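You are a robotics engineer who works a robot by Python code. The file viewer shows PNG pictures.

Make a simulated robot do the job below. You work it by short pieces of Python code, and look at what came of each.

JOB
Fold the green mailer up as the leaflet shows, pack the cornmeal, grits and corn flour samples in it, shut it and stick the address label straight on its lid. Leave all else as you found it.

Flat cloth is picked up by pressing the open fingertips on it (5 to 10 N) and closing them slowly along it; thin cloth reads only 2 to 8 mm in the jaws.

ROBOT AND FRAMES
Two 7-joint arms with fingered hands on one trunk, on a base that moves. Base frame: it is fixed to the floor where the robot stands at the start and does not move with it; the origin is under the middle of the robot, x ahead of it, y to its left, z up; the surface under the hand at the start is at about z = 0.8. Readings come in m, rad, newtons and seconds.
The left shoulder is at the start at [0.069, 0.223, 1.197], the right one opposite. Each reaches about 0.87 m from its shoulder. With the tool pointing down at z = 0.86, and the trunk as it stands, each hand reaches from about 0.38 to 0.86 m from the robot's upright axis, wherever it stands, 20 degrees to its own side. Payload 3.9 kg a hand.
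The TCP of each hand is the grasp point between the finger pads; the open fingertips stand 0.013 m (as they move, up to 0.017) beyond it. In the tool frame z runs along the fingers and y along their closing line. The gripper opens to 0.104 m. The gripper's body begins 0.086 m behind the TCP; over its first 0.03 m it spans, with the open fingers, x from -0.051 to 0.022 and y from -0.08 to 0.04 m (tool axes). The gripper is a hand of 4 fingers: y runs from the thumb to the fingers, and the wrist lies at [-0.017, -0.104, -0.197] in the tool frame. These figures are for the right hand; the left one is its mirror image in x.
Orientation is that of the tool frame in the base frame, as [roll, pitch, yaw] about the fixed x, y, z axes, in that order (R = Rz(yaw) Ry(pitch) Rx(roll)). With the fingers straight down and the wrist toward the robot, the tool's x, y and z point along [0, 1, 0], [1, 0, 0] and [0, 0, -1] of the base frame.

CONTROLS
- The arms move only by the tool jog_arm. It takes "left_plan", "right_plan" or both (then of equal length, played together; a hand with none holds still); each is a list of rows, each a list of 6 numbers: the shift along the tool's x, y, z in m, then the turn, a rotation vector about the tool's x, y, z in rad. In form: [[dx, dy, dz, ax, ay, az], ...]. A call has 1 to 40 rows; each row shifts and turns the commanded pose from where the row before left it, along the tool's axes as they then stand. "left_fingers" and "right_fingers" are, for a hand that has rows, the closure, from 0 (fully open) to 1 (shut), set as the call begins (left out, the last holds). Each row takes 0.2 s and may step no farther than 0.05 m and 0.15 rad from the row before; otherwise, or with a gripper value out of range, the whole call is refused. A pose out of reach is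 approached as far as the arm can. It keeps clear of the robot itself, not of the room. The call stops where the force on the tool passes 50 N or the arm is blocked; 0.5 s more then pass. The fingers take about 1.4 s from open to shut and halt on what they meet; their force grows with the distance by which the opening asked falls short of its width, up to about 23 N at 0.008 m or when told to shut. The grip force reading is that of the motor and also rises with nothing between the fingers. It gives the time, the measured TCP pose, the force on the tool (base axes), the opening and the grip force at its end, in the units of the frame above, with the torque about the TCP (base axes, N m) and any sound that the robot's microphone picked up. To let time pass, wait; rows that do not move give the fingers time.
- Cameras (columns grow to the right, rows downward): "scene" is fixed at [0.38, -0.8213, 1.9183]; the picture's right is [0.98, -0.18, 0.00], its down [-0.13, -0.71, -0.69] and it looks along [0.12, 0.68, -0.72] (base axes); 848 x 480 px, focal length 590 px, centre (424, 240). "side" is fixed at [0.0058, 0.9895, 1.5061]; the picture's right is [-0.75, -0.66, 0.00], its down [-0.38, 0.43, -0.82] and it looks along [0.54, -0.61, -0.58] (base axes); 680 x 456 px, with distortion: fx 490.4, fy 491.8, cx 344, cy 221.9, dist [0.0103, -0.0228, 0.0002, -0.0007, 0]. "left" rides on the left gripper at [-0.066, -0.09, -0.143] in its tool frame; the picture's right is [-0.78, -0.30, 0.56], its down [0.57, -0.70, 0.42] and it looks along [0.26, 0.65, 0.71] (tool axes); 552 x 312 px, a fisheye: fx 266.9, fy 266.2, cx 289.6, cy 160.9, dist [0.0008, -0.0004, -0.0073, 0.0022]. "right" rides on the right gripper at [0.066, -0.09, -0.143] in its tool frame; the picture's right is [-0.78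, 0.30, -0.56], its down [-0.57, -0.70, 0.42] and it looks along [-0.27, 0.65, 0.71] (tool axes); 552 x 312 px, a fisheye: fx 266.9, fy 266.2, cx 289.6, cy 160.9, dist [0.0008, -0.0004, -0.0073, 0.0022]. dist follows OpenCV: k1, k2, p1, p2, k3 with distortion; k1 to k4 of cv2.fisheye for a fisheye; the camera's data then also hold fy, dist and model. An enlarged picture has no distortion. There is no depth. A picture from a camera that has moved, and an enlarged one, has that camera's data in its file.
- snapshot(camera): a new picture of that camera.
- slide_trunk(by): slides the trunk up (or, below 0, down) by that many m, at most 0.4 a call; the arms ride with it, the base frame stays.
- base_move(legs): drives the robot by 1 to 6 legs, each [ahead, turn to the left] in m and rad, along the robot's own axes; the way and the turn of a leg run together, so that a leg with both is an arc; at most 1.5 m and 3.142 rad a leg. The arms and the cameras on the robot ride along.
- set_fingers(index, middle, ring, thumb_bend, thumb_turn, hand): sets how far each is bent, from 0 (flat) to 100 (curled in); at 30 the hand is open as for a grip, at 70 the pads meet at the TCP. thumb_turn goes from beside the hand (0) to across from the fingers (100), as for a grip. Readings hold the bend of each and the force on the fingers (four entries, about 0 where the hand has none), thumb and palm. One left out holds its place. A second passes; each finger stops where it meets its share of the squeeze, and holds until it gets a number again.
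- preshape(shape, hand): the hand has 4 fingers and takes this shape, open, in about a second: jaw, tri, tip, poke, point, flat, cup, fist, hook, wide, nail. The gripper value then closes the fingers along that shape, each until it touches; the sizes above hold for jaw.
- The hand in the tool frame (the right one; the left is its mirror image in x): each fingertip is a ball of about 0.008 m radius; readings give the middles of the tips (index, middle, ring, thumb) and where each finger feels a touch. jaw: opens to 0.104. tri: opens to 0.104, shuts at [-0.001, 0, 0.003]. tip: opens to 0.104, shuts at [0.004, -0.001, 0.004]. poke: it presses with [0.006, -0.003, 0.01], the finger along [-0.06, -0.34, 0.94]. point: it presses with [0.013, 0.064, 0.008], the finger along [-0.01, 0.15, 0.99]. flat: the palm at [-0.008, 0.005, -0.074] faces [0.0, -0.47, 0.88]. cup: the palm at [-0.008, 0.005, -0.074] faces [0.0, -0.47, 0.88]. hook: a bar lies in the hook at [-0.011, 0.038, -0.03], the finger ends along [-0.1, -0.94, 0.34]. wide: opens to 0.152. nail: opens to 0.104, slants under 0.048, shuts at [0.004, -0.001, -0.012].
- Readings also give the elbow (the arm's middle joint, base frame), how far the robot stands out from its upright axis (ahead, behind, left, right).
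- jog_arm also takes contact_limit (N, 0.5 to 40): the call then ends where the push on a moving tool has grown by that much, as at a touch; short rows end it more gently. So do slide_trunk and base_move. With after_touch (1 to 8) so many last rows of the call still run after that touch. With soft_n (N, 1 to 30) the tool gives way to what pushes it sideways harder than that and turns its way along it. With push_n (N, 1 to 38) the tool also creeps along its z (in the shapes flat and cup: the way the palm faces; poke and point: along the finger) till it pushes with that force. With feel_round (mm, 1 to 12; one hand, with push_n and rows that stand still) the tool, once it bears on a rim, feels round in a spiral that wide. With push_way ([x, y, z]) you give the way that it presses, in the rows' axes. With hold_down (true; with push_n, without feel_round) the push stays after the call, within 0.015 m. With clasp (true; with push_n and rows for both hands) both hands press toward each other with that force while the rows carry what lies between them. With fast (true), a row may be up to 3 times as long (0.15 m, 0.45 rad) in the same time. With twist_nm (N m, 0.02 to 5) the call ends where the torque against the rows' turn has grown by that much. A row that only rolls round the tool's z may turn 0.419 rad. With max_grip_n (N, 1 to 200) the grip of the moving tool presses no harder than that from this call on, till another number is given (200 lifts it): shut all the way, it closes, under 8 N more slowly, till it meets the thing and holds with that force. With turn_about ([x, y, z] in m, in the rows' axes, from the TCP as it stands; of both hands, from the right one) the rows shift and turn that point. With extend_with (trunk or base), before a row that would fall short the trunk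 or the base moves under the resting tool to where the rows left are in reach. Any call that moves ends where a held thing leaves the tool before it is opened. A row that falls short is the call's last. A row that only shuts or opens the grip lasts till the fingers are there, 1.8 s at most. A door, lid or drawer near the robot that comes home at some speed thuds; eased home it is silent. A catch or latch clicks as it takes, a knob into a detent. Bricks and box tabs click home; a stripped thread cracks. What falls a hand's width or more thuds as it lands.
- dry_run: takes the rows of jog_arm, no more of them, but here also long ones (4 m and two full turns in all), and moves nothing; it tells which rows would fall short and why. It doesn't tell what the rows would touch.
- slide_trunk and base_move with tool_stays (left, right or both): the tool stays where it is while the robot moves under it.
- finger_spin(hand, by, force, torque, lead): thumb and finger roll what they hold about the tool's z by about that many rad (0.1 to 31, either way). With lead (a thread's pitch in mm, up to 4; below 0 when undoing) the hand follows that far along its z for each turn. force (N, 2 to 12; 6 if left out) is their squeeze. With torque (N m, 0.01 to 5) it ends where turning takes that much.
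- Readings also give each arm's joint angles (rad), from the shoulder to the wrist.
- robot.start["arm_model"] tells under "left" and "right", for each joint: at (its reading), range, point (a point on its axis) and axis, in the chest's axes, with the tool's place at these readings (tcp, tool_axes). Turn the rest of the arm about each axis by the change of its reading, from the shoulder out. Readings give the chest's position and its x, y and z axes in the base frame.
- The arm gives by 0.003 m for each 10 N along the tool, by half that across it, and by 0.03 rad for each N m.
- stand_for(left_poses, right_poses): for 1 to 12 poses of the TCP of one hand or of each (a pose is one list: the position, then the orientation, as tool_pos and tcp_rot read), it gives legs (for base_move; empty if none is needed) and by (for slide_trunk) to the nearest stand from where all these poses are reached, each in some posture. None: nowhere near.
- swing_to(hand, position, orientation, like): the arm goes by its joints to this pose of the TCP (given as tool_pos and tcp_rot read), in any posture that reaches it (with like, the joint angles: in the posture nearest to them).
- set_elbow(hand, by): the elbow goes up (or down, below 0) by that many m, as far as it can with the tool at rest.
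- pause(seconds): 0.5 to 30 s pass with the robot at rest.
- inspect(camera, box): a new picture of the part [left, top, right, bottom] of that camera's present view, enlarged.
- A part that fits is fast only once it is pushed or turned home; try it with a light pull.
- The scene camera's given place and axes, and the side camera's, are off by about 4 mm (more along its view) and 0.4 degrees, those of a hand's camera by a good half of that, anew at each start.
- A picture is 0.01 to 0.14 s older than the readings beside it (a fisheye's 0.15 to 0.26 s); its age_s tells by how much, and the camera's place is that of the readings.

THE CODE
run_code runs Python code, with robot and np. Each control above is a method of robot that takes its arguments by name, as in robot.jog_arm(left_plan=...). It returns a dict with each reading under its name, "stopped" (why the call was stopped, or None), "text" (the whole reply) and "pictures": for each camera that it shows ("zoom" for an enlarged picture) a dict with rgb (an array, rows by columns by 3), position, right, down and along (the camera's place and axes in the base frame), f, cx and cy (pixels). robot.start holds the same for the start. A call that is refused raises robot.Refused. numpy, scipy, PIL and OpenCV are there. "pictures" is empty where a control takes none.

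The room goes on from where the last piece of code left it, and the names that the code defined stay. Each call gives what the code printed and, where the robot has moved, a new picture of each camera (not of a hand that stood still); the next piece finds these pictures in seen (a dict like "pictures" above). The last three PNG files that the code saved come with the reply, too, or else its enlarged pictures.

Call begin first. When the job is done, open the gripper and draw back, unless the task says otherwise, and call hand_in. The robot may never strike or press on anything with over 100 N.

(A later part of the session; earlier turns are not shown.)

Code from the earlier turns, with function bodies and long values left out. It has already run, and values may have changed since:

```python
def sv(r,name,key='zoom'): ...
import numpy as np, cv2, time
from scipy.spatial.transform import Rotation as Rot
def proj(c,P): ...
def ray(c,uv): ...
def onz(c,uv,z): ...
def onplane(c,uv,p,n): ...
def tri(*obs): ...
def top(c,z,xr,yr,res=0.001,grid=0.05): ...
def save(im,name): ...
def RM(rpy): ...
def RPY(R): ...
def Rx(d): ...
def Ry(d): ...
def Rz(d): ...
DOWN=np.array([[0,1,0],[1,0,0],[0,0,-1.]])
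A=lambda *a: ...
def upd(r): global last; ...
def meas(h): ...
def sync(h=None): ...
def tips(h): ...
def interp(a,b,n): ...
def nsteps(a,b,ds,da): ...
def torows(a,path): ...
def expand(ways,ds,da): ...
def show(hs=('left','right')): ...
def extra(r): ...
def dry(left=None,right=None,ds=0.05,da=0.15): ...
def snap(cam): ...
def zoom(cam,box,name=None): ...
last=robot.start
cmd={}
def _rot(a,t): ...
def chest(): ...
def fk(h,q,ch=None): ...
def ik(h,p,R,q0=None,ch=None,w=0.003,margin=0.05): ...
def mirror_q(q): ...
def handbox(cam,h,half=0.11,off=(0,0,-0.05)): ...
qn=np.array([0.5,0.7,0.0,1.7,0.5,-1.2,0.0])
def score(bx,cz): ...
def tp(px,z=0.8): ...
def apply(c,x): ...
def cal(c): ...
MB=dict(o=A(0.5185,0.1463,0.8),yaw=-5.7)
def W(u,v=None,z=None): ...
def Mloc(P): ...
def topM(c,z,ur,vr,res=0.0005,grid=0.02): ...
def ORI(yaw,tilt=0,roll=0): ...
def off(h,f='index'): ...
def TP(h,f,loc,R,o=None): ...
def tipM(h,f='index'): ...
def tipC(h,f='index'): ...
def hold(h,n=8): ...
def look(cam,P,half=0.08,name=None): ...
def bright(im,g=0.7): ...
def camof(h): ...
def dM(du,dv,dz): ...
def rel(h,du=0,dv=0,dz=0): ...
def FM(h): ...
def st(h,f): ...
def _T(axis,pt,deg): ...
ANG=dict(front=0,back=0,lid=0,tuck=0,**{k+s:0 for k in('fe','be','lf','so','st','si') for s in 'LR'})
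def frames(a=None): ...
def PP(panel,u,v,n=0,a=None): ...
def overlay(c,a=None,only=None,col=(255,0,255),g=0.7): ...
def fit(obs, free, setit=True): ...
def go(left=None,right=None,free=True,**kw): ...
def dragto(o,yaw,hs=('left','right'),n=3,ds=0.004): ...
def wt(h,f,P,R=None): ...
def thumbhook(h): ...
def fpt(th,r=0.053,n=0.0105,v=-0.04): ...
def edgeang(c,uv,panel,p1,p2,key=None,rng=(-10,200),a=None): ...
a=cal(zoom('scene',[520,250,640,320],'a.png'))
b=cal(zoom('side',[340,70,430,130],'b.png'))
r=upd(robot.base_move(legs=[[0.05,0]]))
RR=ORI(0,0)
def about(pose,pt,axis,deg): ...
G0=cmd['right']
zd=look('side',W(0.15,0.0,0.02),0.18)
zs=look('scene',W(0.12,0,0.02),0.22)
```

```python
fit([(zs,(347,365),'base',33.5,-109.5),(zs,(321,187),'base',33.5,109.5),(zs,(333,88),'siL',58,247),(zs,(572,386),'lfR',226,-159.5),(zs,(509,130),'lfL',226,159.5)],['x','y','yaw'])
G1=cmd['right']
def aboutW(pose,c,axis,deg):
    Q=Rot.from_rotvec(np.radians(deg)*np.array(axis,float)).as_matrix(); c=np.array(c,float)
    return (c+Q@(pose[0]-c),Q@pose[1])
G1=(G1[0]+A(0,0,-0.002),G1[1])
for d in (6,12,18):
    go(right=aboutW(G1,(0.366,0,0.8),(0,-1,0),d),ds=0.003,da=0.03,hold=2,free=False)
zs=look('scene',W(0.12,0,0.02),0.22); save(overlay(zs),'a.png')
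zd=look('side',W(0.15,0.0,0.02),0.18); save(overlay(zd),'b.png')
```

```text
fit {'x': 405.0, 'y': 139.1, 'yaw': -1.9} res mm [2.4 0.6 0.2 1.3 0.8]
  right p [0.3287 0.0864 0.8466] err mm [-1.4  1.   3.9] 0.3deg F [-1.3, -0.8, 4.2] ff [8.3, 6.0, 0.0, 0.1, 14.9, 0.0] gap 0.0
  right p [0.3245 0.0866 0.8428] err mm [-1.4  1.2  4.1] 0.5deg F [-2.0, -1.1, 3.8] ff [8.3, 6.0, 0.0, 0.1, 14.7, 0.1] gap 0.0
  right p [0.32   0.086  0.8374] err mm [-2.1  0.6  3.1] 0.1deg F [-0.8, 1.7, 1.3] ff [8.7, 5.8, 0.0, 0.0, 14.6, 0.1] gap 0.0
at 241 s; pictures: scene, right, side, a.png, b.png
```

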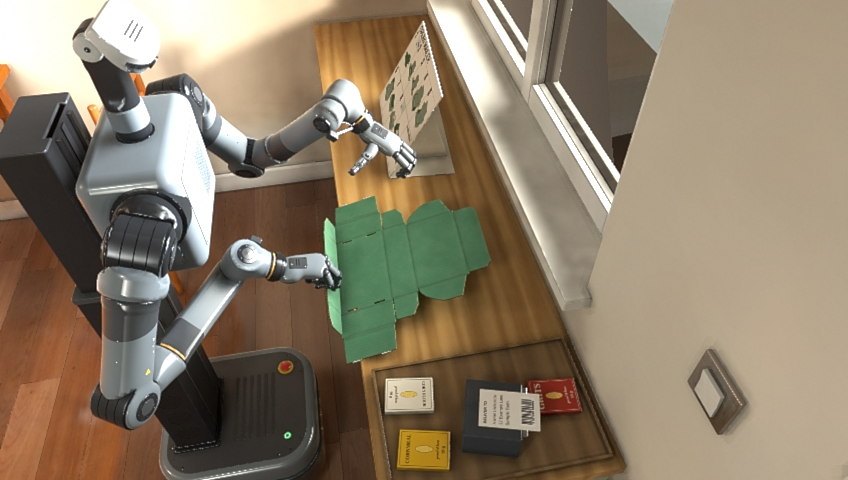

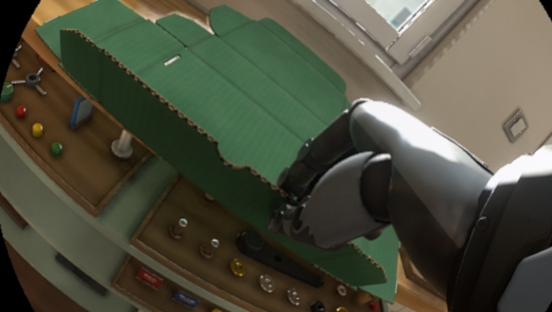

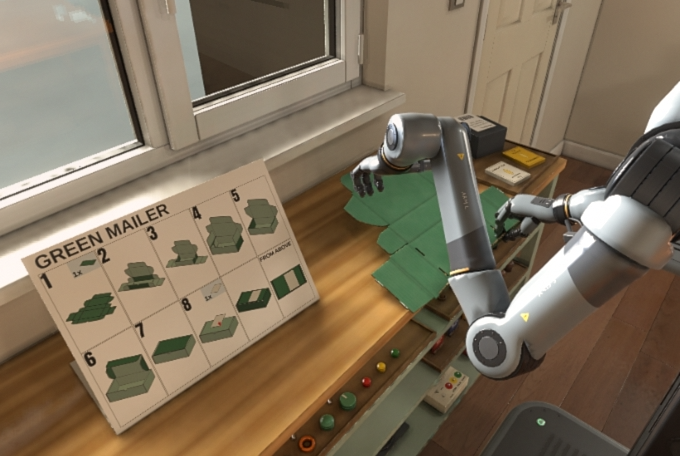

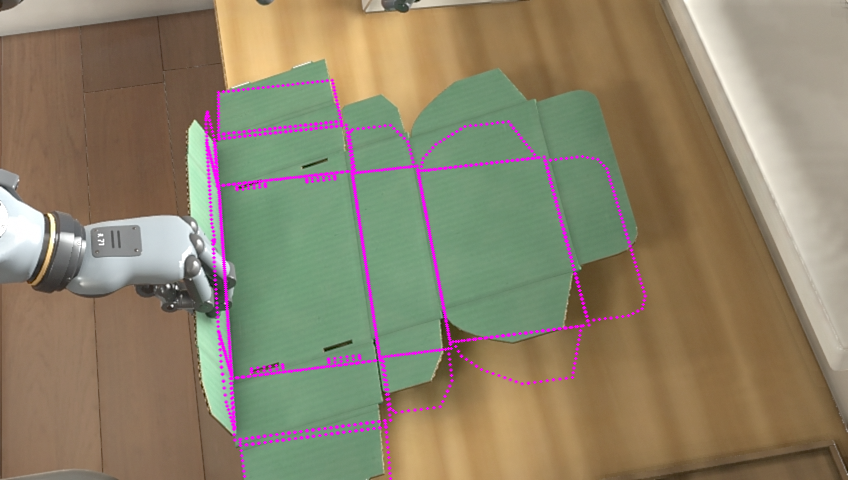

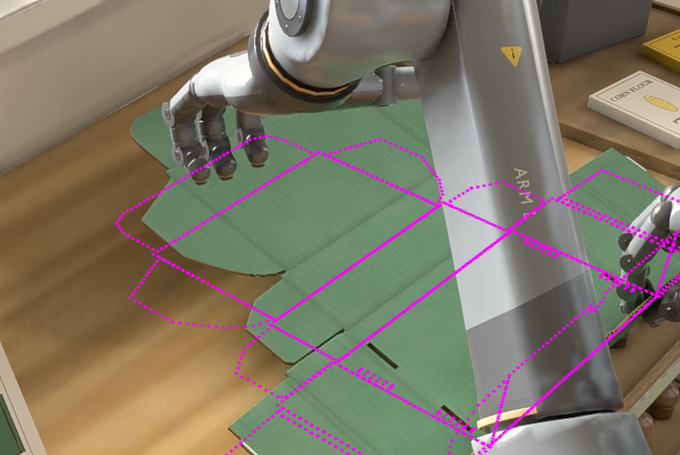

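```python
p1,e=tri((zs,(499,69)),(zd,(142,220))); print(p1,e)
p2,e=tri((zs,(526,100)),(zd,(164,168))); print(p2,e)
p3,e=tri((zs,(593,93)),(zd,(132,127))); print(p3,e)
p4,e=tri((zs,(315,163)),(zd,(382,356))); print(p4,e)
```

```text
[0.6253 0.2887 0.8758] [0.00017872147098778665, 0.00017872147098788385]
[0.644  0.2366 0.8846] [0.004711681762046153, 0.004711681762046284]
[0.6988 0.2184 0.8951] [0.0014259798073781506, 0.0014259798073783564]
[0.4385 0.2476 0.8234] [9.91563912776619e-05, 9.915639127755319e-05]
at 241 s; pictures: none, as the robot has not moved
```

```python
RL=Rz(-3)@DOWN@Rx(0)
w=[(A(0.62,0.29,0.95),RL),(A(0.662,0.28,0.91),RL),(A(0.662,0.275,0.858),RL),(A(0.660,0.15,0.858),RL)]
print(dry(left=w))
go(left=w[:3],ds=0.02)
look('scene',A(0.68,0.22,0.88),0.1,'a.png'); look('side',A(0.68,0.22,0.88),0.08,'b.png');
```

```text
every row is in reach
left fingertips at the last pose, as now bent (base frame): [[0.692, 0.138, 0.876], [0.697, 0.158, 0.87], [0.692, 0.181, 0.875], [0.606, 0.045, 0.948]]
  left p [0.6599 0.2734 0.8603] err mm [-2.1 -1.6  2.3] 0.2deg F [-0.9, -1.6, -0.3] ff [0.1, 0.0, 0.1, 0.0, 0.0, 0.0] gap 0.1299
at 244 s; pictures: scene, left, side, a.png, b.png
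```

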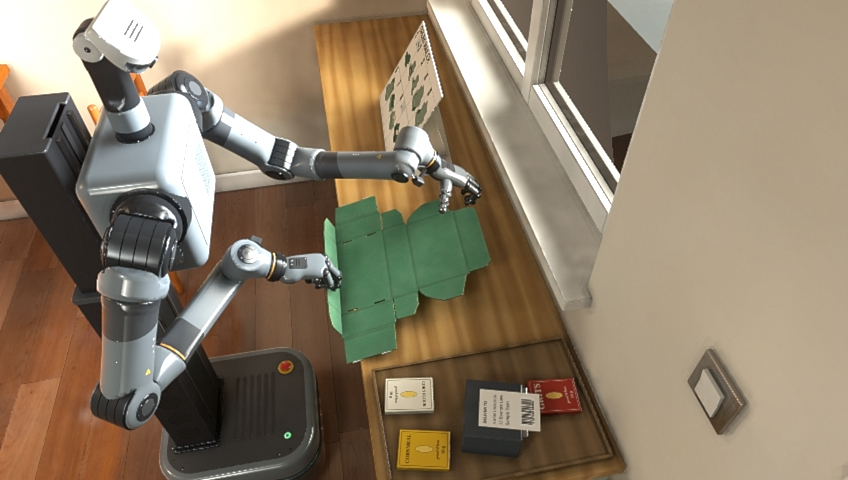

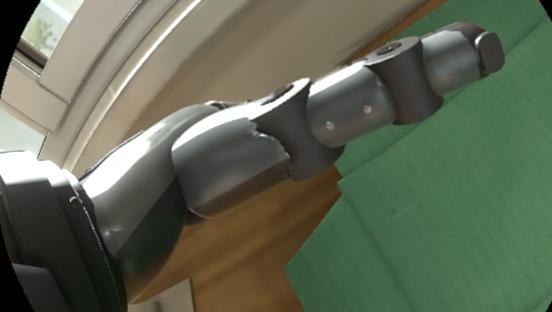

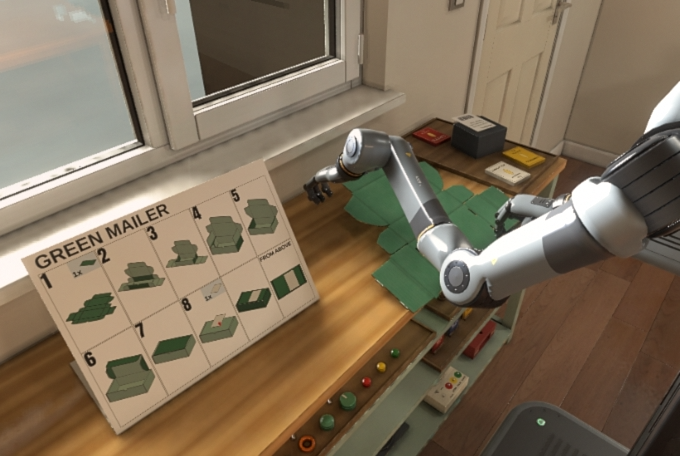

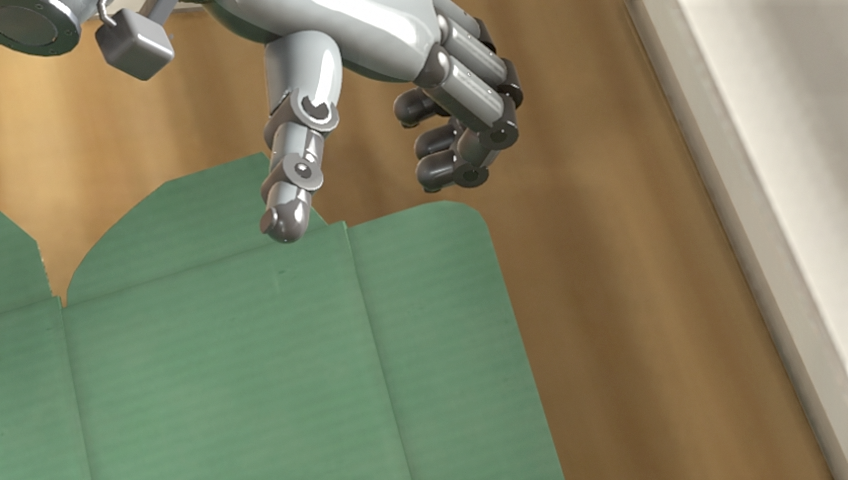

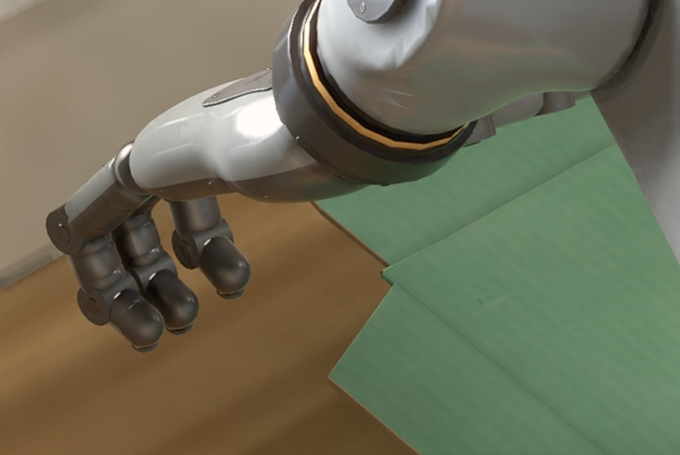

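```python
go(left=(A(0.658,0.135,0.857),RL),ds=0.005,contact_limit=2.5); print(last.get('left_touch'))
go(left=(A(0.665,0.135,0.828),RL),right=aboutW(G1,(0.366,0,0.8),(0,-1,0),9),ds=0.003,da=0.03,hold=2,free=False); print(last.get('left_touch'))
look('scene',A(0.6,0.15,0.86),0.16,'a.png'); look('side',A(0.68,0.16,0.86),0.1,'b.png');
```

```text
left p [0.6563 0.1348 0.8586] err mm [-1.7 -0.2  1.6] 0.3deg F [-0.1, 1.0, -0.1] ff [0.0, 0.0, 0.1, 0.0, 0.0, 0.0] gap 0.1299
None
  left p [0.6632 0.1346 0.8298] err mm [-1.8 -0.4  1.8] 0.3deg F [-0.1, 0.0, -0.2] ff [0.3, 0.1, 0.2, 0.1, 0.1, 0.1] gap 0.1299
  right p [0.3268 0.0858 0.8435] err mm [-1.2  0.4  2.8] 0.1deg F [-0.5, -0.3, -0.3] ff [8.4, 5.5, 0.0, 0.0, 14.5, 0.0] gap 0.0
None
at 253 s; pictures: scene, right, left, side, a.png, b.png
```

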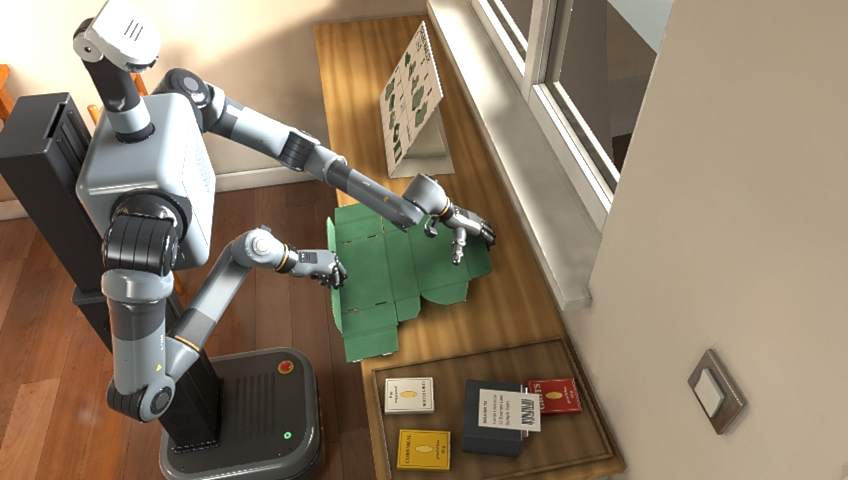

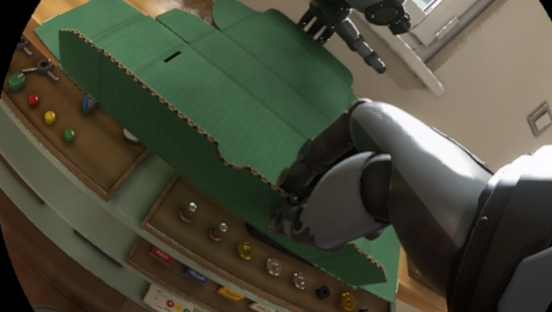

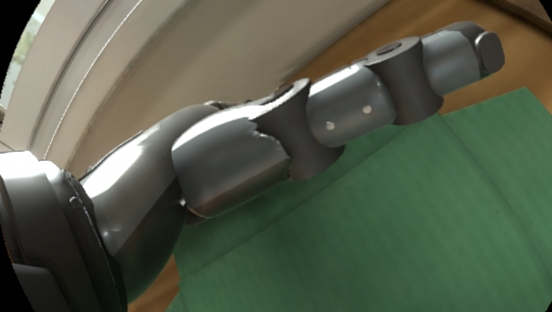

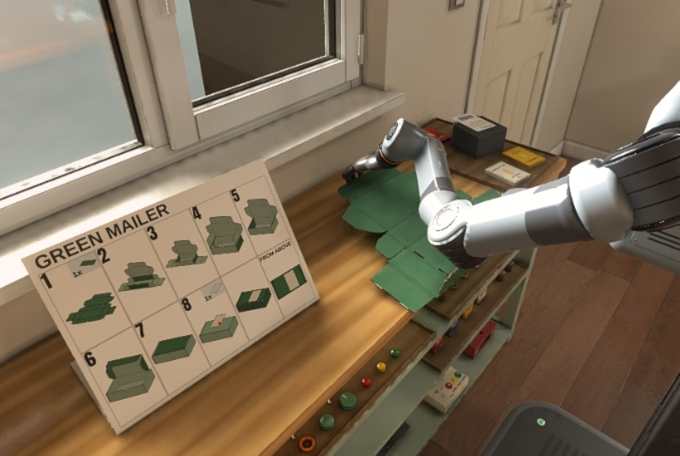

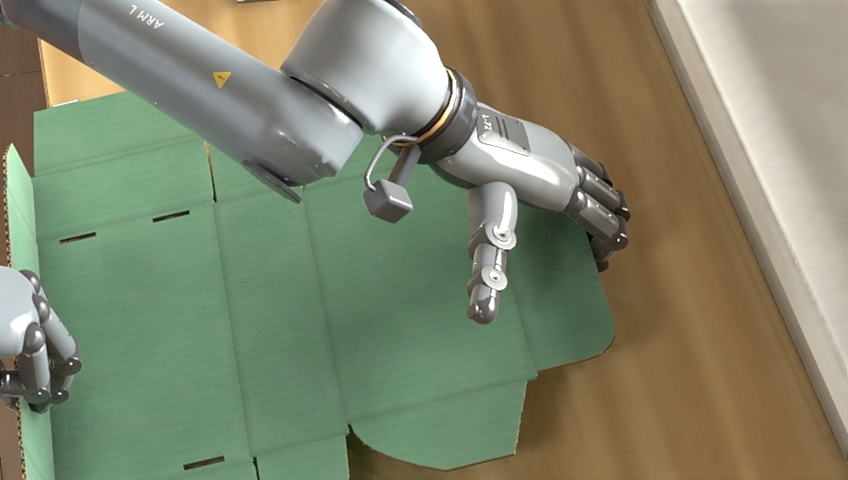

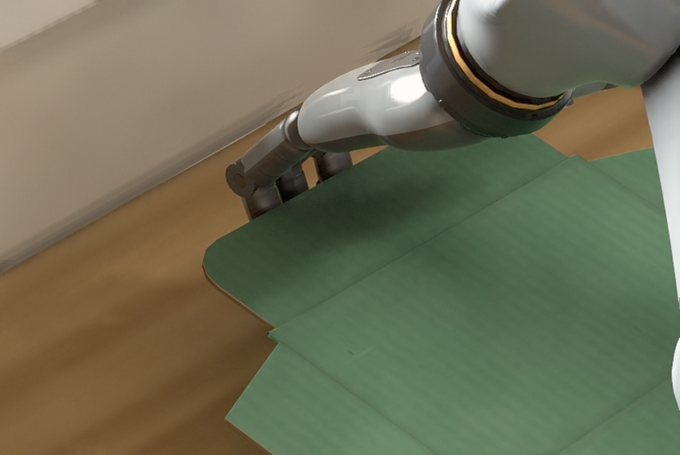

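```python
go(right=(None,None),rf=0.55,hold=5,quiet=True,max_grip_n=200)
go(right=rel('right',-0.008,0,0.06),quiet=True)
go(right=(W(-0.02,-0.20,0.10),ORI(60,0)),quiet=True)
upd(robot.preshape(shape='point',hand='right')); upd(robot.pause(seconds=1.2)); print(last['right_fingertips'])
RR=ORI(85,3)
w=[TP('right','index',(0.012,-0.168,0.06),RR),TP('right','index',(0.012,-0.168,0.03),RR)]; print(dry(right=w)); go(right=w)
zs=look('scene',W(0.1,0,0.02),0.2); save(overlay(zs),'a.png')
```

```text
[[0.0127, 0.0637, -0.0002], [-0.0107, -0.007, -0.0555], [-0.0305, -0.0097, -0.0624], [0.0182, 0.0298, -0.0266]]
right hand would fall short: row 1, 2 (row 1: the arm would meet the robot's body; short by 0.162 m and 1.169 rad; another posture of the arm reaches the last pose; with extend_with the robot looks for a place from which the rows are in reach)
right fingertips at the last pose, as now bent (base frame): [[0.395, -0.018, 0.828], [0.4, -0.09, 0.887], [0.418, -0.097, 0.894], [0.381, -0.048, 0.855]]
  right p [0.3303 0.065  0.8766] err mm [-86.1 158.9  43.5] 75.7deg F [0.6, 0.1, -0.7] ff [0.0, 0.0, 0.0, 0.1, 0.0, 0.1] gap 0.0962
at 261 s; pictures: scene, right, side, a.png
```

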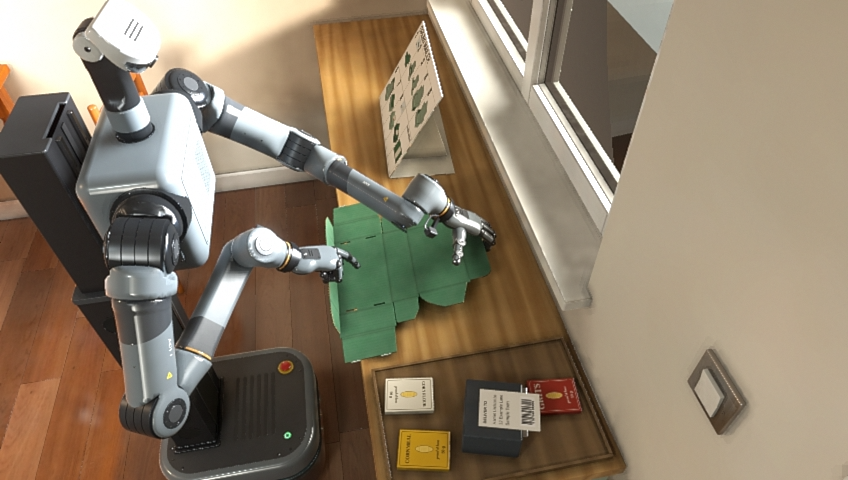

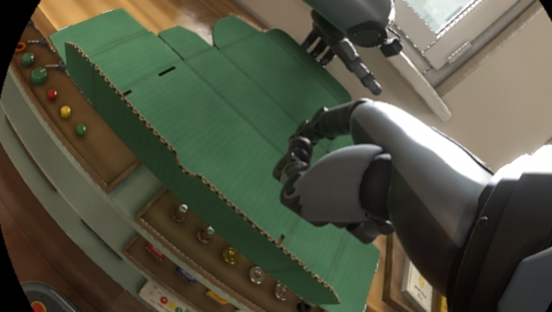

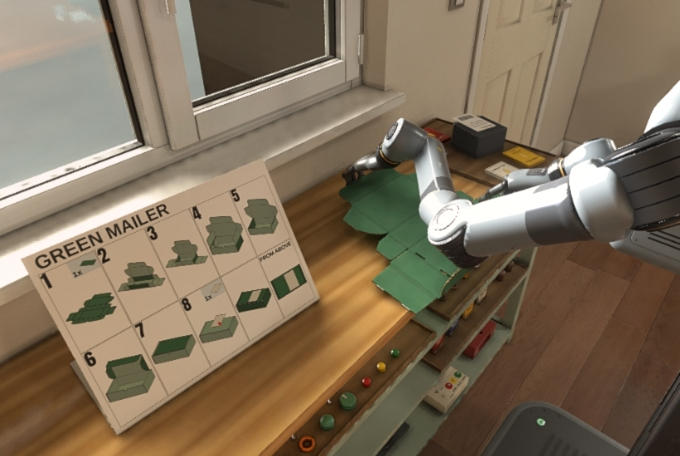

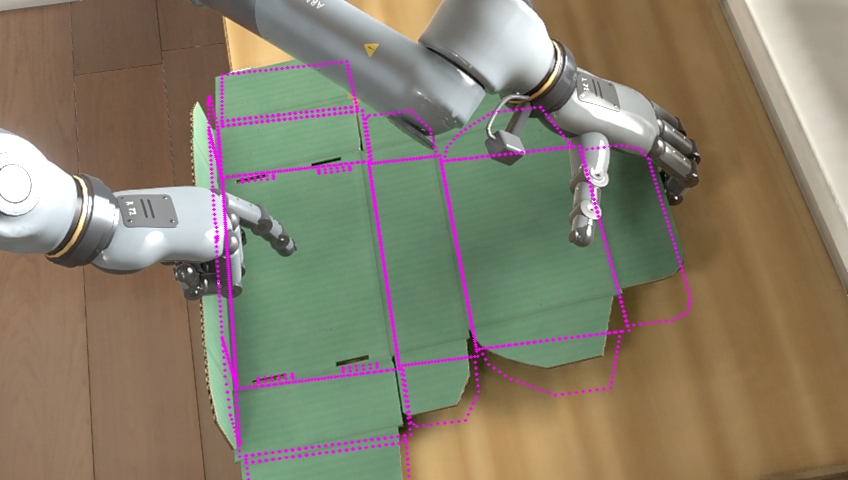

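```python
print(last['text']); sync('right')
r=upd(robot.set_elbow(hand='right',by=0.1)); print(r['text'][-400:]); print(r['right_joint angles'],r['right_elbow']); sync('right')
w=[(W(-0.02,-0.20,0.10),ORI(60,0)),TP('right','index',(0.012,-0.168,0.06),RR),TP('right','index',(0.012,-0.168,0.03),RR)]; print(dry(right=w))
```

```text
t: 260.5
left_tool_pos: [0.6634, 0.1344, 0.83]
left_tcp_rot: [3.138, 0.002, 1.519]
left_wrist_force: [-0.7, 0.3, 0.3]
left_wrist_torque: [-0.01, 0.03, 0.0]
left_finger_gap: 0.1299
left_finger_force: 0.6
left_shape: fingers
left_bend: [59.0, 53.0, 58.0, 1.0, 0.0]
left_finger forces: [0.3, 0.0, 0.0, 0.0, 0.0, 0.0]
left_fingertips: [[-0.0107, 0.0337, -0.0159], [0.01, 0.0381, -0.0106], [0.0334, 0.0318, -0.015], [-0.1068, -0.0455, -0.089]]
left_joint angles: [0.84, 0.223, -0.887, 1.18, 0.269, -1.143, 0.955]
left_elbow: [0.2872, 0.375, 1.0225]
right_tool_pos: [0.3303, 0.065, 0.8766]
right_tcp_rot: [2.957, 0.012, 1.717]
right_wrist_force: [0.6, 0.1, -0.7]
right_wrist_torque: [-0.01, -0.04, 0.01]
right_finger_gap: 0.0962
right_finger_force: 0.0
right_shape: point
right_bend: [30.0, 100.0, 100.0, 100.0, 87.0]
right_finger forces: [0.0, 0.0, 0.0, 0.1, 0.0, 0.1]
right_fingertips: [[0.0127, 0.0637, -0.0002], [-0.0107, -0.007, -0.0555], [-0.0305, -0.0097, -0.0624], [0.0182, 0.0298, -0.0266]]
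right_joint angles: [-0.194, 0.675, -0.993, 2.505, -0.492, -1.333, 0.955]
right_elbow: [0.0003, -0.2388, 0.9585]
right hand out of reach, approached as far as the arm can: row 1 (row 1: the arm would meet the robot's body; short by 0.013 m and 0.105 rad)
right joints allow a turn about the tool's z of: [1.396, 0.0]
trunk travel left (down, up): [-0.649, 0.291]
robot x, y, heading: [-0.0291, 0.146, -0.001]
stands out: [0.769, 0.239, 0.309, 0.46]
chest position: [-0.0249, 0.1444, 1.1975]
chest axes: [[1.0, -0.0026, -0.0002], [0.0026, 1.0, 0.0001], [0.0002, -0.0001, 1.0]]
 -0.993, 2.505, -0.49, -1.333, 0.955]
right_elbow: [0.0003, -0.2388, 0.9585]
right hand out of reach, approached as far as the arm can: row 1
trunk travel left (down, up): [-0.649, 0.291]
robot x, y, heading: [-0.0291, 0.146, -0.001]
stands out: [0.769, 0.239, 0.309, 0.46]
chest position: [-0.0249, 0.1444, 1.1975]
chest axes: [[1.0, -0.0026, -0.0002], [0.0026, 1.0, 0.0001], [0.0002, -0.0001, 1.0]]
[-0.194, 0.675, -0.993, 2.505, -0.49, -1.333, 0.955] [0.0003, -0.2388, 0.9585]
right hand would fall short: row 1, 2, 3 (row 1: the arm would meet the robot's body; short by 0.136 m and 0.873 rad; another posture of the arm reaches the last pose; with extend_with the robot looks for a place from which the rows are in reach)
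right fingertips at the last pose, as now bent (base frame): [[0.411, -0.029, 0.831], [0.427, -0.098, 0.891], [0.446, -0.103, 0.897], [0.402, -0.059, 0.859]]
at 261 s; pictures: scene, side
```

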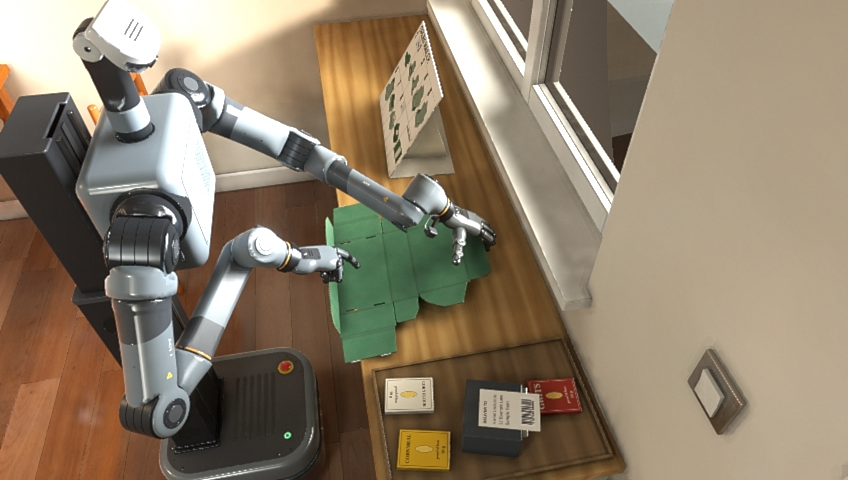

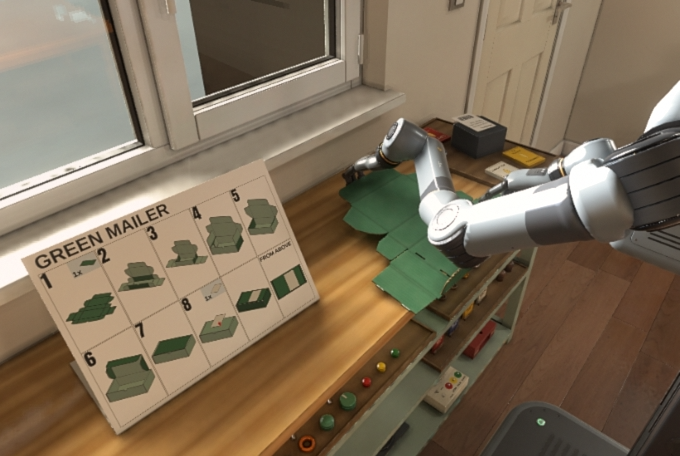

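```python
def extra(r):
    keys=[k for k in r.keys() if k not in('stopped','text','pictures')]
    out=[]
    for l in r['text'].split('\n'):
        if not l.strip() or 'joints allow a turn' in l: continue
        if any(l.startswith(k+':') for k in keys) and 'reach' not in l and 'sound' not in l.lower() and 'hear' not in l.lower(): continue
        out.append(l)
    newk=[k for k in keys if k not in robot.start and not k.endswith('_touch')]
    return ' | '.join(out+['%s=%s'%(k,r[k]) for k in newk if not any(o.startswith(k) for o in out)])
_go2=go
class Short(Exception): pass
def go(left=None,right=None,check=True,**kw):
    if check:
        ws={h:(w if isinstance(w,list) else [w]) for h,w in(('left',left),('right',right)) if w is not None}
        if max(len(w) for w in ws.values())<=40:
            t=dry(left=left,right=right)
            if 'fall short' in t: raise Short(t)
    r=_go2(left=left,right=right,**kw)
    if 'out of reach' in r['text']:
        print('!!',extra(r)); 
        for h,w in(('left',left),('right',right)):
            if w is not None: sync(h)
        raise Short('fell short')
    return r
for w in ([rel('right',0.05,0,0.02)],[rel('right',0.05,0,0.02),(W(0.0,-0.20,0.11),ORI(60,0))]):
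    print(dry(right=w))
```

```text
every row is in reach
right fingertips at the last pose, as now bent (base frame): [[0.44, 0.087, 0.909], [0.365, 0.052, 0.952], [0.364, 0.033, 0.957], [0.402, 0.087, 0.929]]
every row is in reach
right fingertips at the last pose, as now bent (base frame): [[0.421, 0.001, 0.911], [0.404, -0.071, 0.968], [0.419, -0.084, 0.974], [0.399, -0.024, 0.937]]
at 261 s; pictures: scene, side
```

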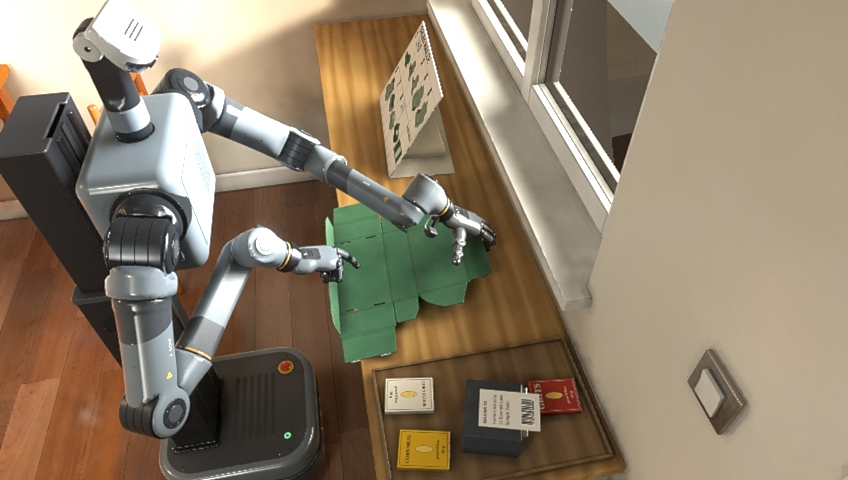

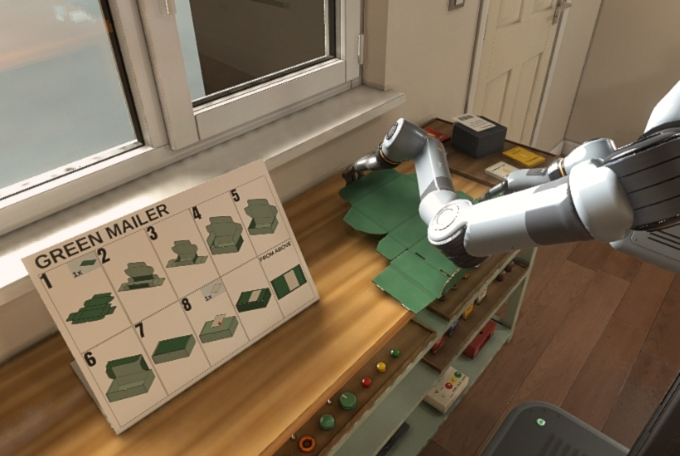

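```python
go(right=rel('right',0.05,0,0.02))
go(right=(W(0.0,-0.20,0.11),ORI(60,0)))
go(right=[TP('right','index',(0.012,-0.168,0.06),RR),TP('right','index',(0.012,-0.168,0.03),RR)])
go(right=TP('right','index',(0.012,-0.168,0.006),RR),ds=0.0015,contact_limit=8); st('right','index')
hold('right',18); st('right','index'); st('left','index')
zs=look('scene',W(0.1,0,0.02),0.2); save(overlay(zs,dict(back=13)),'a.png')
```

```text
> right joints allow a turn about the tool's z of=[1.222, -5.411]
  right p [0.3805 0.0642 0.8974] err mm [0.2 0.9 0.8] 0.1deg F [0.2, -1.6, -0.4] ff [0.0, 0.0, 0.1, 0.0, 0.0, 0.0] gap 0.0962
  > right joints allow a turn about the tool's z of=[2.094, -3.316]
  right p [ 0.3992 -0.0597  0.9111] err mm [0.8 1.1 1.1] 0.1deg F [-1.0, -0.1, -0.6] ff [0.1, 0.0, 0.1, 0.0, 0.1, 0.0] gap 0.0962
  > right joints allow a turn about the tool's z of=[2.269, -2.793]
  right p [ 0.4175 -0.0933  0.835 ] err mm [1.1 0.6 1.9] 0.4deg F [0.1, -0.7, -0.3] ff [0.0, 0.1, 0.0, 0.0, 0.0, 0.1] gap 0.0962
  > right joints allow a turn about the tool's z of=[1.92, -2.793]
  right p [ 0.4172 -0.093   0.8125] err mm [0.8 0.9 3.4] 0.4deg F [2.4, -1.8, 4.5] ff [4.6, 0.1, 0.0, 0.1, 0.0, 0.1] gap 0.0
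[  12.7 -167.1    9.7] [ 2.5 -1.7  4.5] [4.6, 0.1, 0.0, 0.1, 0.0, 0.1] [[0.0161, 0.0672, 0.0055], None, None, None] [0.0127, 0.0637, -0.0002] right joints allow a turn about the tool's z of=[1.92, -2.793]
left_mean force=[0.26, 0.33, -0.55] | right_mean force=[-0.28, -5.42, 15.04] | right_still pressing with=18 | right joints allow a turn about the tool's z of=[1.92, -2.793]
  right p [ 0.4167 -0.0927  0.8096] err mm [0. 0. 0.] 0.0deg F [-1.1, -7.0, 17.7] ff [17.5, 0.1, 0.0, 0.1, 0.1, 0.0] gap 0.0
[  12.1 -166.7    8.8] [-0.9 -7.  17.7] [17.5, 0.1, 0.0, 0.1, 0.1, 0.0] [[0.0166, 0.0671, 0.0055], None, None, None] [0.0127, 0.0637, -0.0002] left_mean force=[0.26, 0.33, -0.55] | right_mean force=[-0.28, -5.42, 15.04] | right_still pressing with=18 | right joints allow a turn about the tool's z of=[1.92, -2.793]
[290.6  -7.6  46.7] [ 0.6  1.1 -0.9] [0.8, 0.0, 0.0, 0.0, 0.0, 0.0] [[-0.0118, 0.0358, -0.0232], None, None, None] [-0.0107, 0.0337, -0.0159] left_mean force=[0.26, 0.33, -0.55] | right_mean force=[-0.28, -5.42, 15.04] | right_still pressing with=18 | right joints allow a turn about the tool's z of=[1.92, -2.793]
at 273 s; pictures: scene, right, side, a.png
```

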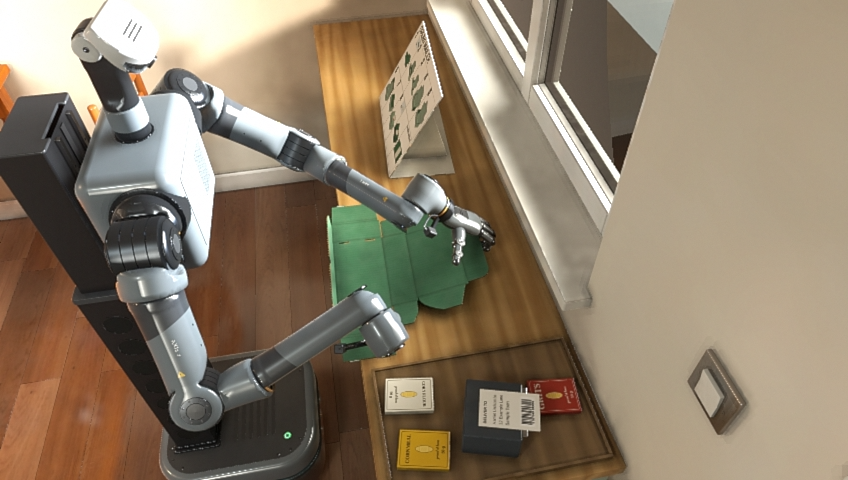

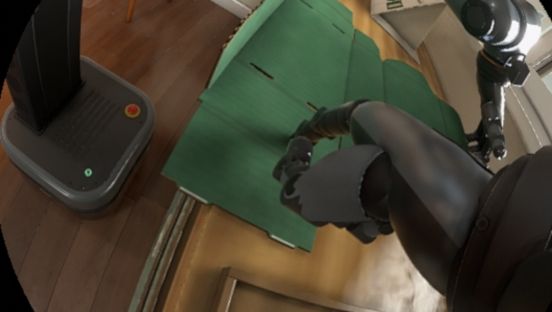

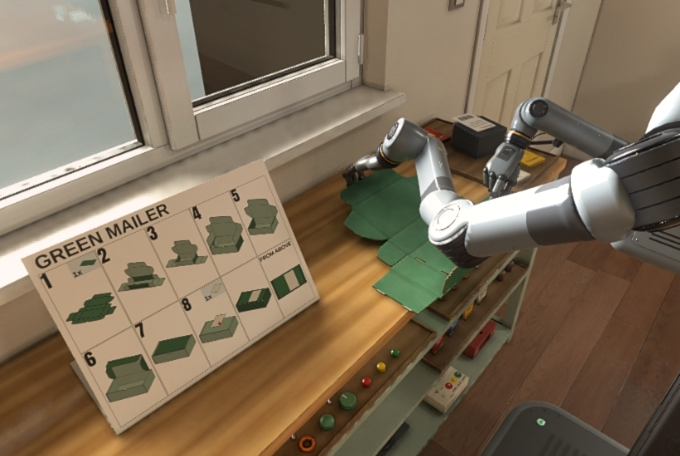

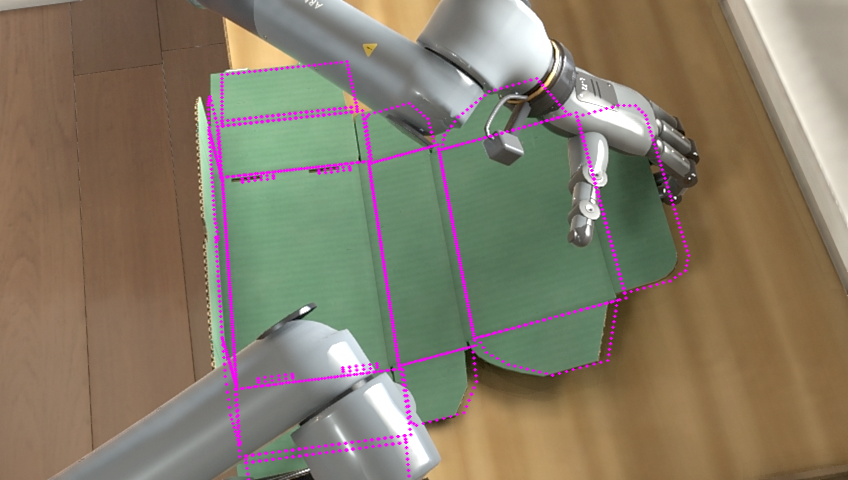

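```python
def extra(r):
    keys=[k for k in r.keys() if k not in('stopped','text','pictures')]
    out=[]
    for l in r['text'].split('\n'):
        if not l.strip() or 'joints allow a turn' in l or 'mean force' in l or 'still pressing' in l: continue
        k=l.split(':')[0]
        if (k in robot.start or k.endswith('_touch')): continue
        out.append(l)
    return ' | '.join(out)
ANG['back']=11; ANG['lid']=5
fit([(zs,(246,179),'base',-33.5,109.5),(zs,(323,170),'base',33.5,109.5),(zs,(211,75),'siL',-58,247),(zs,(599,361),'lfR',226,-159.5),(zs,(459,414),'beR',109,-172.5),(zs,(615,298),'lid',252,-105.5)],['x','y','yaw','back','lid'])
def hookpose(th,tilt,uc=295,n=-11,v=-5,yaw=0,ph=None):
    ph=min(22,0.7*th) if ph is None else ph
    P=PP('tuck',uc,v,n,a=dict(back=th,lid=ph,tuck=ph/4))
    return TP('left','index',P,ORI(yaw,tilt))
print(tipM('left'),Mloc(hookpose(11,0,ph=5)[0]+hookpose(11,0)[1]@off('left')))
for th,tl in ((15,0),(25,0),(35,-5),(45,-10),(55,-12)):
    go(left=hookpose(th,tl),ds=0.008,quiet=True,hold=1,free=False); print(th,end=' '); st('left','index'); print('     R',np.round(tipM('right')*1000,1),FM('right'))
zs=look('scene',W(0.1,0,0.08),0.22); save(overlay(zs,dict(back=55,lid=22,tuck=5)),'a.png')
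```

```text
fit {'x': 397.4, 'y': 140.5, 'yaw': -1.2, 'back': 5.1, 'lid': 10.1} res mm [0.9 0.6 1.1 0.2 1.7 1.2]
[ 0.2981 -0.0124  0.0467] [ 0.2903 -0.005   0.0501]
15 [279.7  -5.5  84.7] [ 0.1  1.1 -0.6] [0.9, 0.1, 0.1, 0.0, 0.1, 0.0] [[-0.011, 0.0304, -0.0218], None, None, None] [-0.0107, 0.0337, -0.0159] 
     R [  17.4 -167.4    7.8] [-1.2 -5.  18. ]
25 [248.8  -5.  138.7] [-0.5  0.2 -1.4] [1.1, 0.0, 0.2, 0.0, 0.1, 0.1] [[-0.0107, 0.0298, -0.0202], None, None, None] [-0.0107, 0.0337, -0.0159] 
     R [  17.2 -167.     9.4] [-1.7 -1.9 17.9]
35 [211.5  -5.9 178.9] [ 0.7 -1.3 -1. ] [1.0, 0.0, 0.4, 0.0, 0.0, 0.0] [[-0.0112, 0.0281, -0.0188], None, None, None] [-0.0113, 0.0337, -0.0162] 
     R [  18.7 -166.3   10. ] [-2.1 -2.1 18.8]
45 [179.8  -5.  201.6] [ 0.  -0.6 -0.8] [0.9, 0.0, 0.5, 0.1, 0.0, 0.0] [[-0.011, 0.0292, -0.0198], None, [0.0327, 0.0264, -0.0185], None] [-0.0113, 0.0337, -0.0162] 
     R [  17.9 -165.6   10. ] [-1.9 -0.9 17.8]
55 [143.4  -4.4 219.4] [ 1.2 -0.7 -0.2] [0.7, 0.0, 0.5, 0.1, 0.0, 0.0] [[-0.011, 0.0274, -0.0193], None, [0.0316, 0.0259, -0.0189], None] [-0.0104, 0.0342, -0.0162] 
     R [  17.9 -165.5   10. ] [-1.7 -1.3 18. ]
at 282 s; pictures: scene, left, side, a.png
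```

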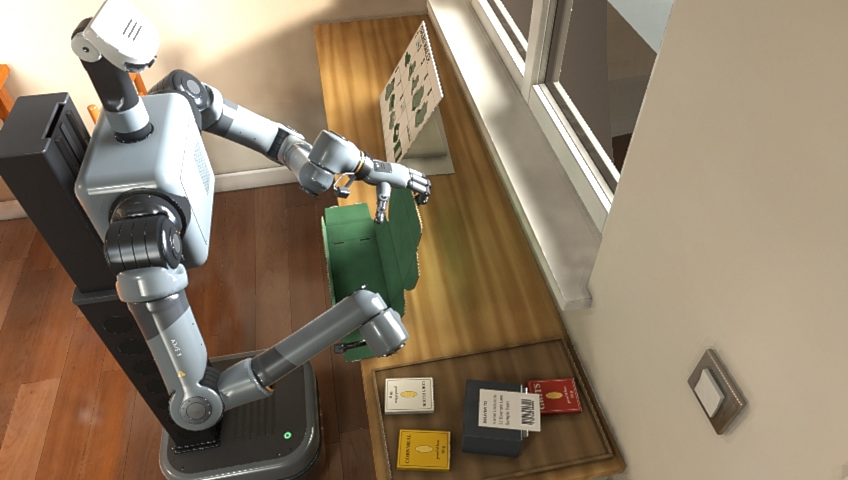

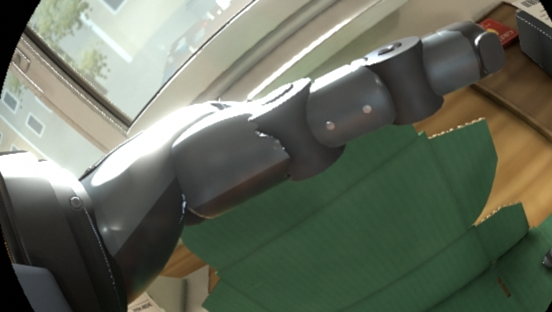

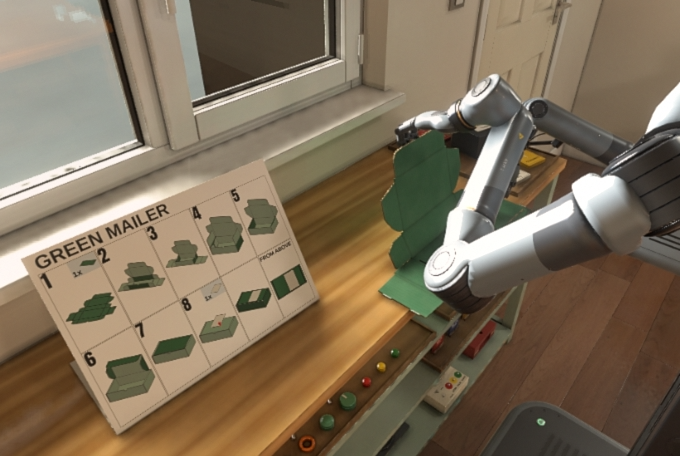

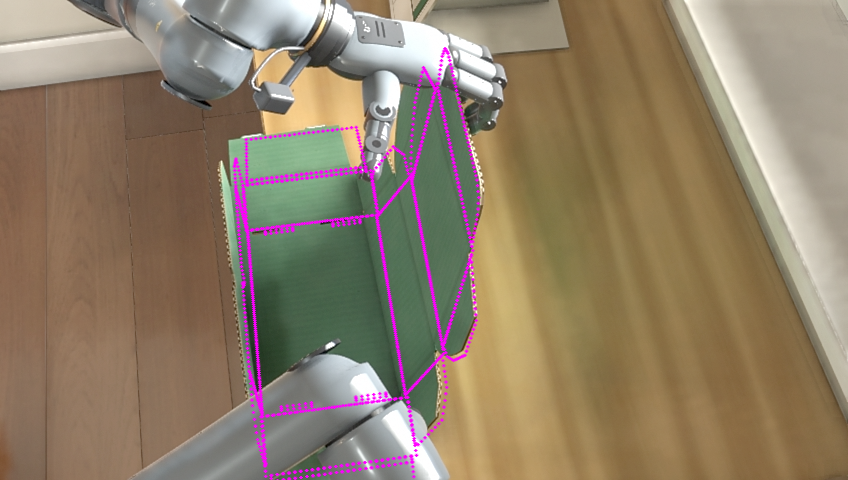

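```python
MB['yaw']=2.0; MB['o']=A(0.388,0.140,0.8)
for th,tl in ((65,-15),(75,-18),(85,-20)):
    try: go(left=hookpose(th,tl,yaw=-15),ds=0.008,quiet=True,hold=1,free=False)
    except Short as e: print(e); break
    print(th,end=' '); st('left','index'); print('     R',np.round(tipM('right')*1000,1),FM('right'),last['left_joint angles'])
zs=look('scene',W(0.05,0,0.08),0.22); save(overlay(zs,dict(back=th,lid=22,tuck=5)),'a.png')
```

```text
65 [104.3  -6.2 230. ] [ 0.9 -0.8 -0.3] [0.9, 0.0, 0.0, 0.0, 0.1, 0.0] [[-0.0122, 0.0285, -0.0176], None, None, None] [-0.011, 0.0342, -0.0162] 
     R [  18.  -166.2   10.2] [-1.5  0.4 18.6] [0.525, 0.543, -0.864, 2.332, 0.052, -1.595, 0.967]
75 [ 64.5  -3.5 233.8] [ 0.6 -0.7  0.2] [0.8, 0.1, 0.0, 0.1, 0.0, 0.0] [[-0.012, 0.028, -0.0168], None, None, None] [-0.011, 0.0342, -0.0162] 
     R [  17.8 -166.2    8.5] [-2.2 -0.3 18.2] [0.471, 0.574, -0.955, 2.445, -0.08, -1.627, 1.019]
85 [ 25.6  -3.8 231.2] [ 1.2 -0.1 -0.3] [0.7, 0.0, 0.0, 0.0, 0.1, 0.1] [[-0.0123, 0.0291, -0.0159], None, None, None] [-0.011, 0.0342, -0.0162] 
     R [  17.4 -167.1    8. ] [-0.7 -0.7 18.1] [0.314, 0.487, -1.025, 2.51, -0.309, -1.644, 0.935]
at 287 s; pictures: scene, left, side, a.png
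```

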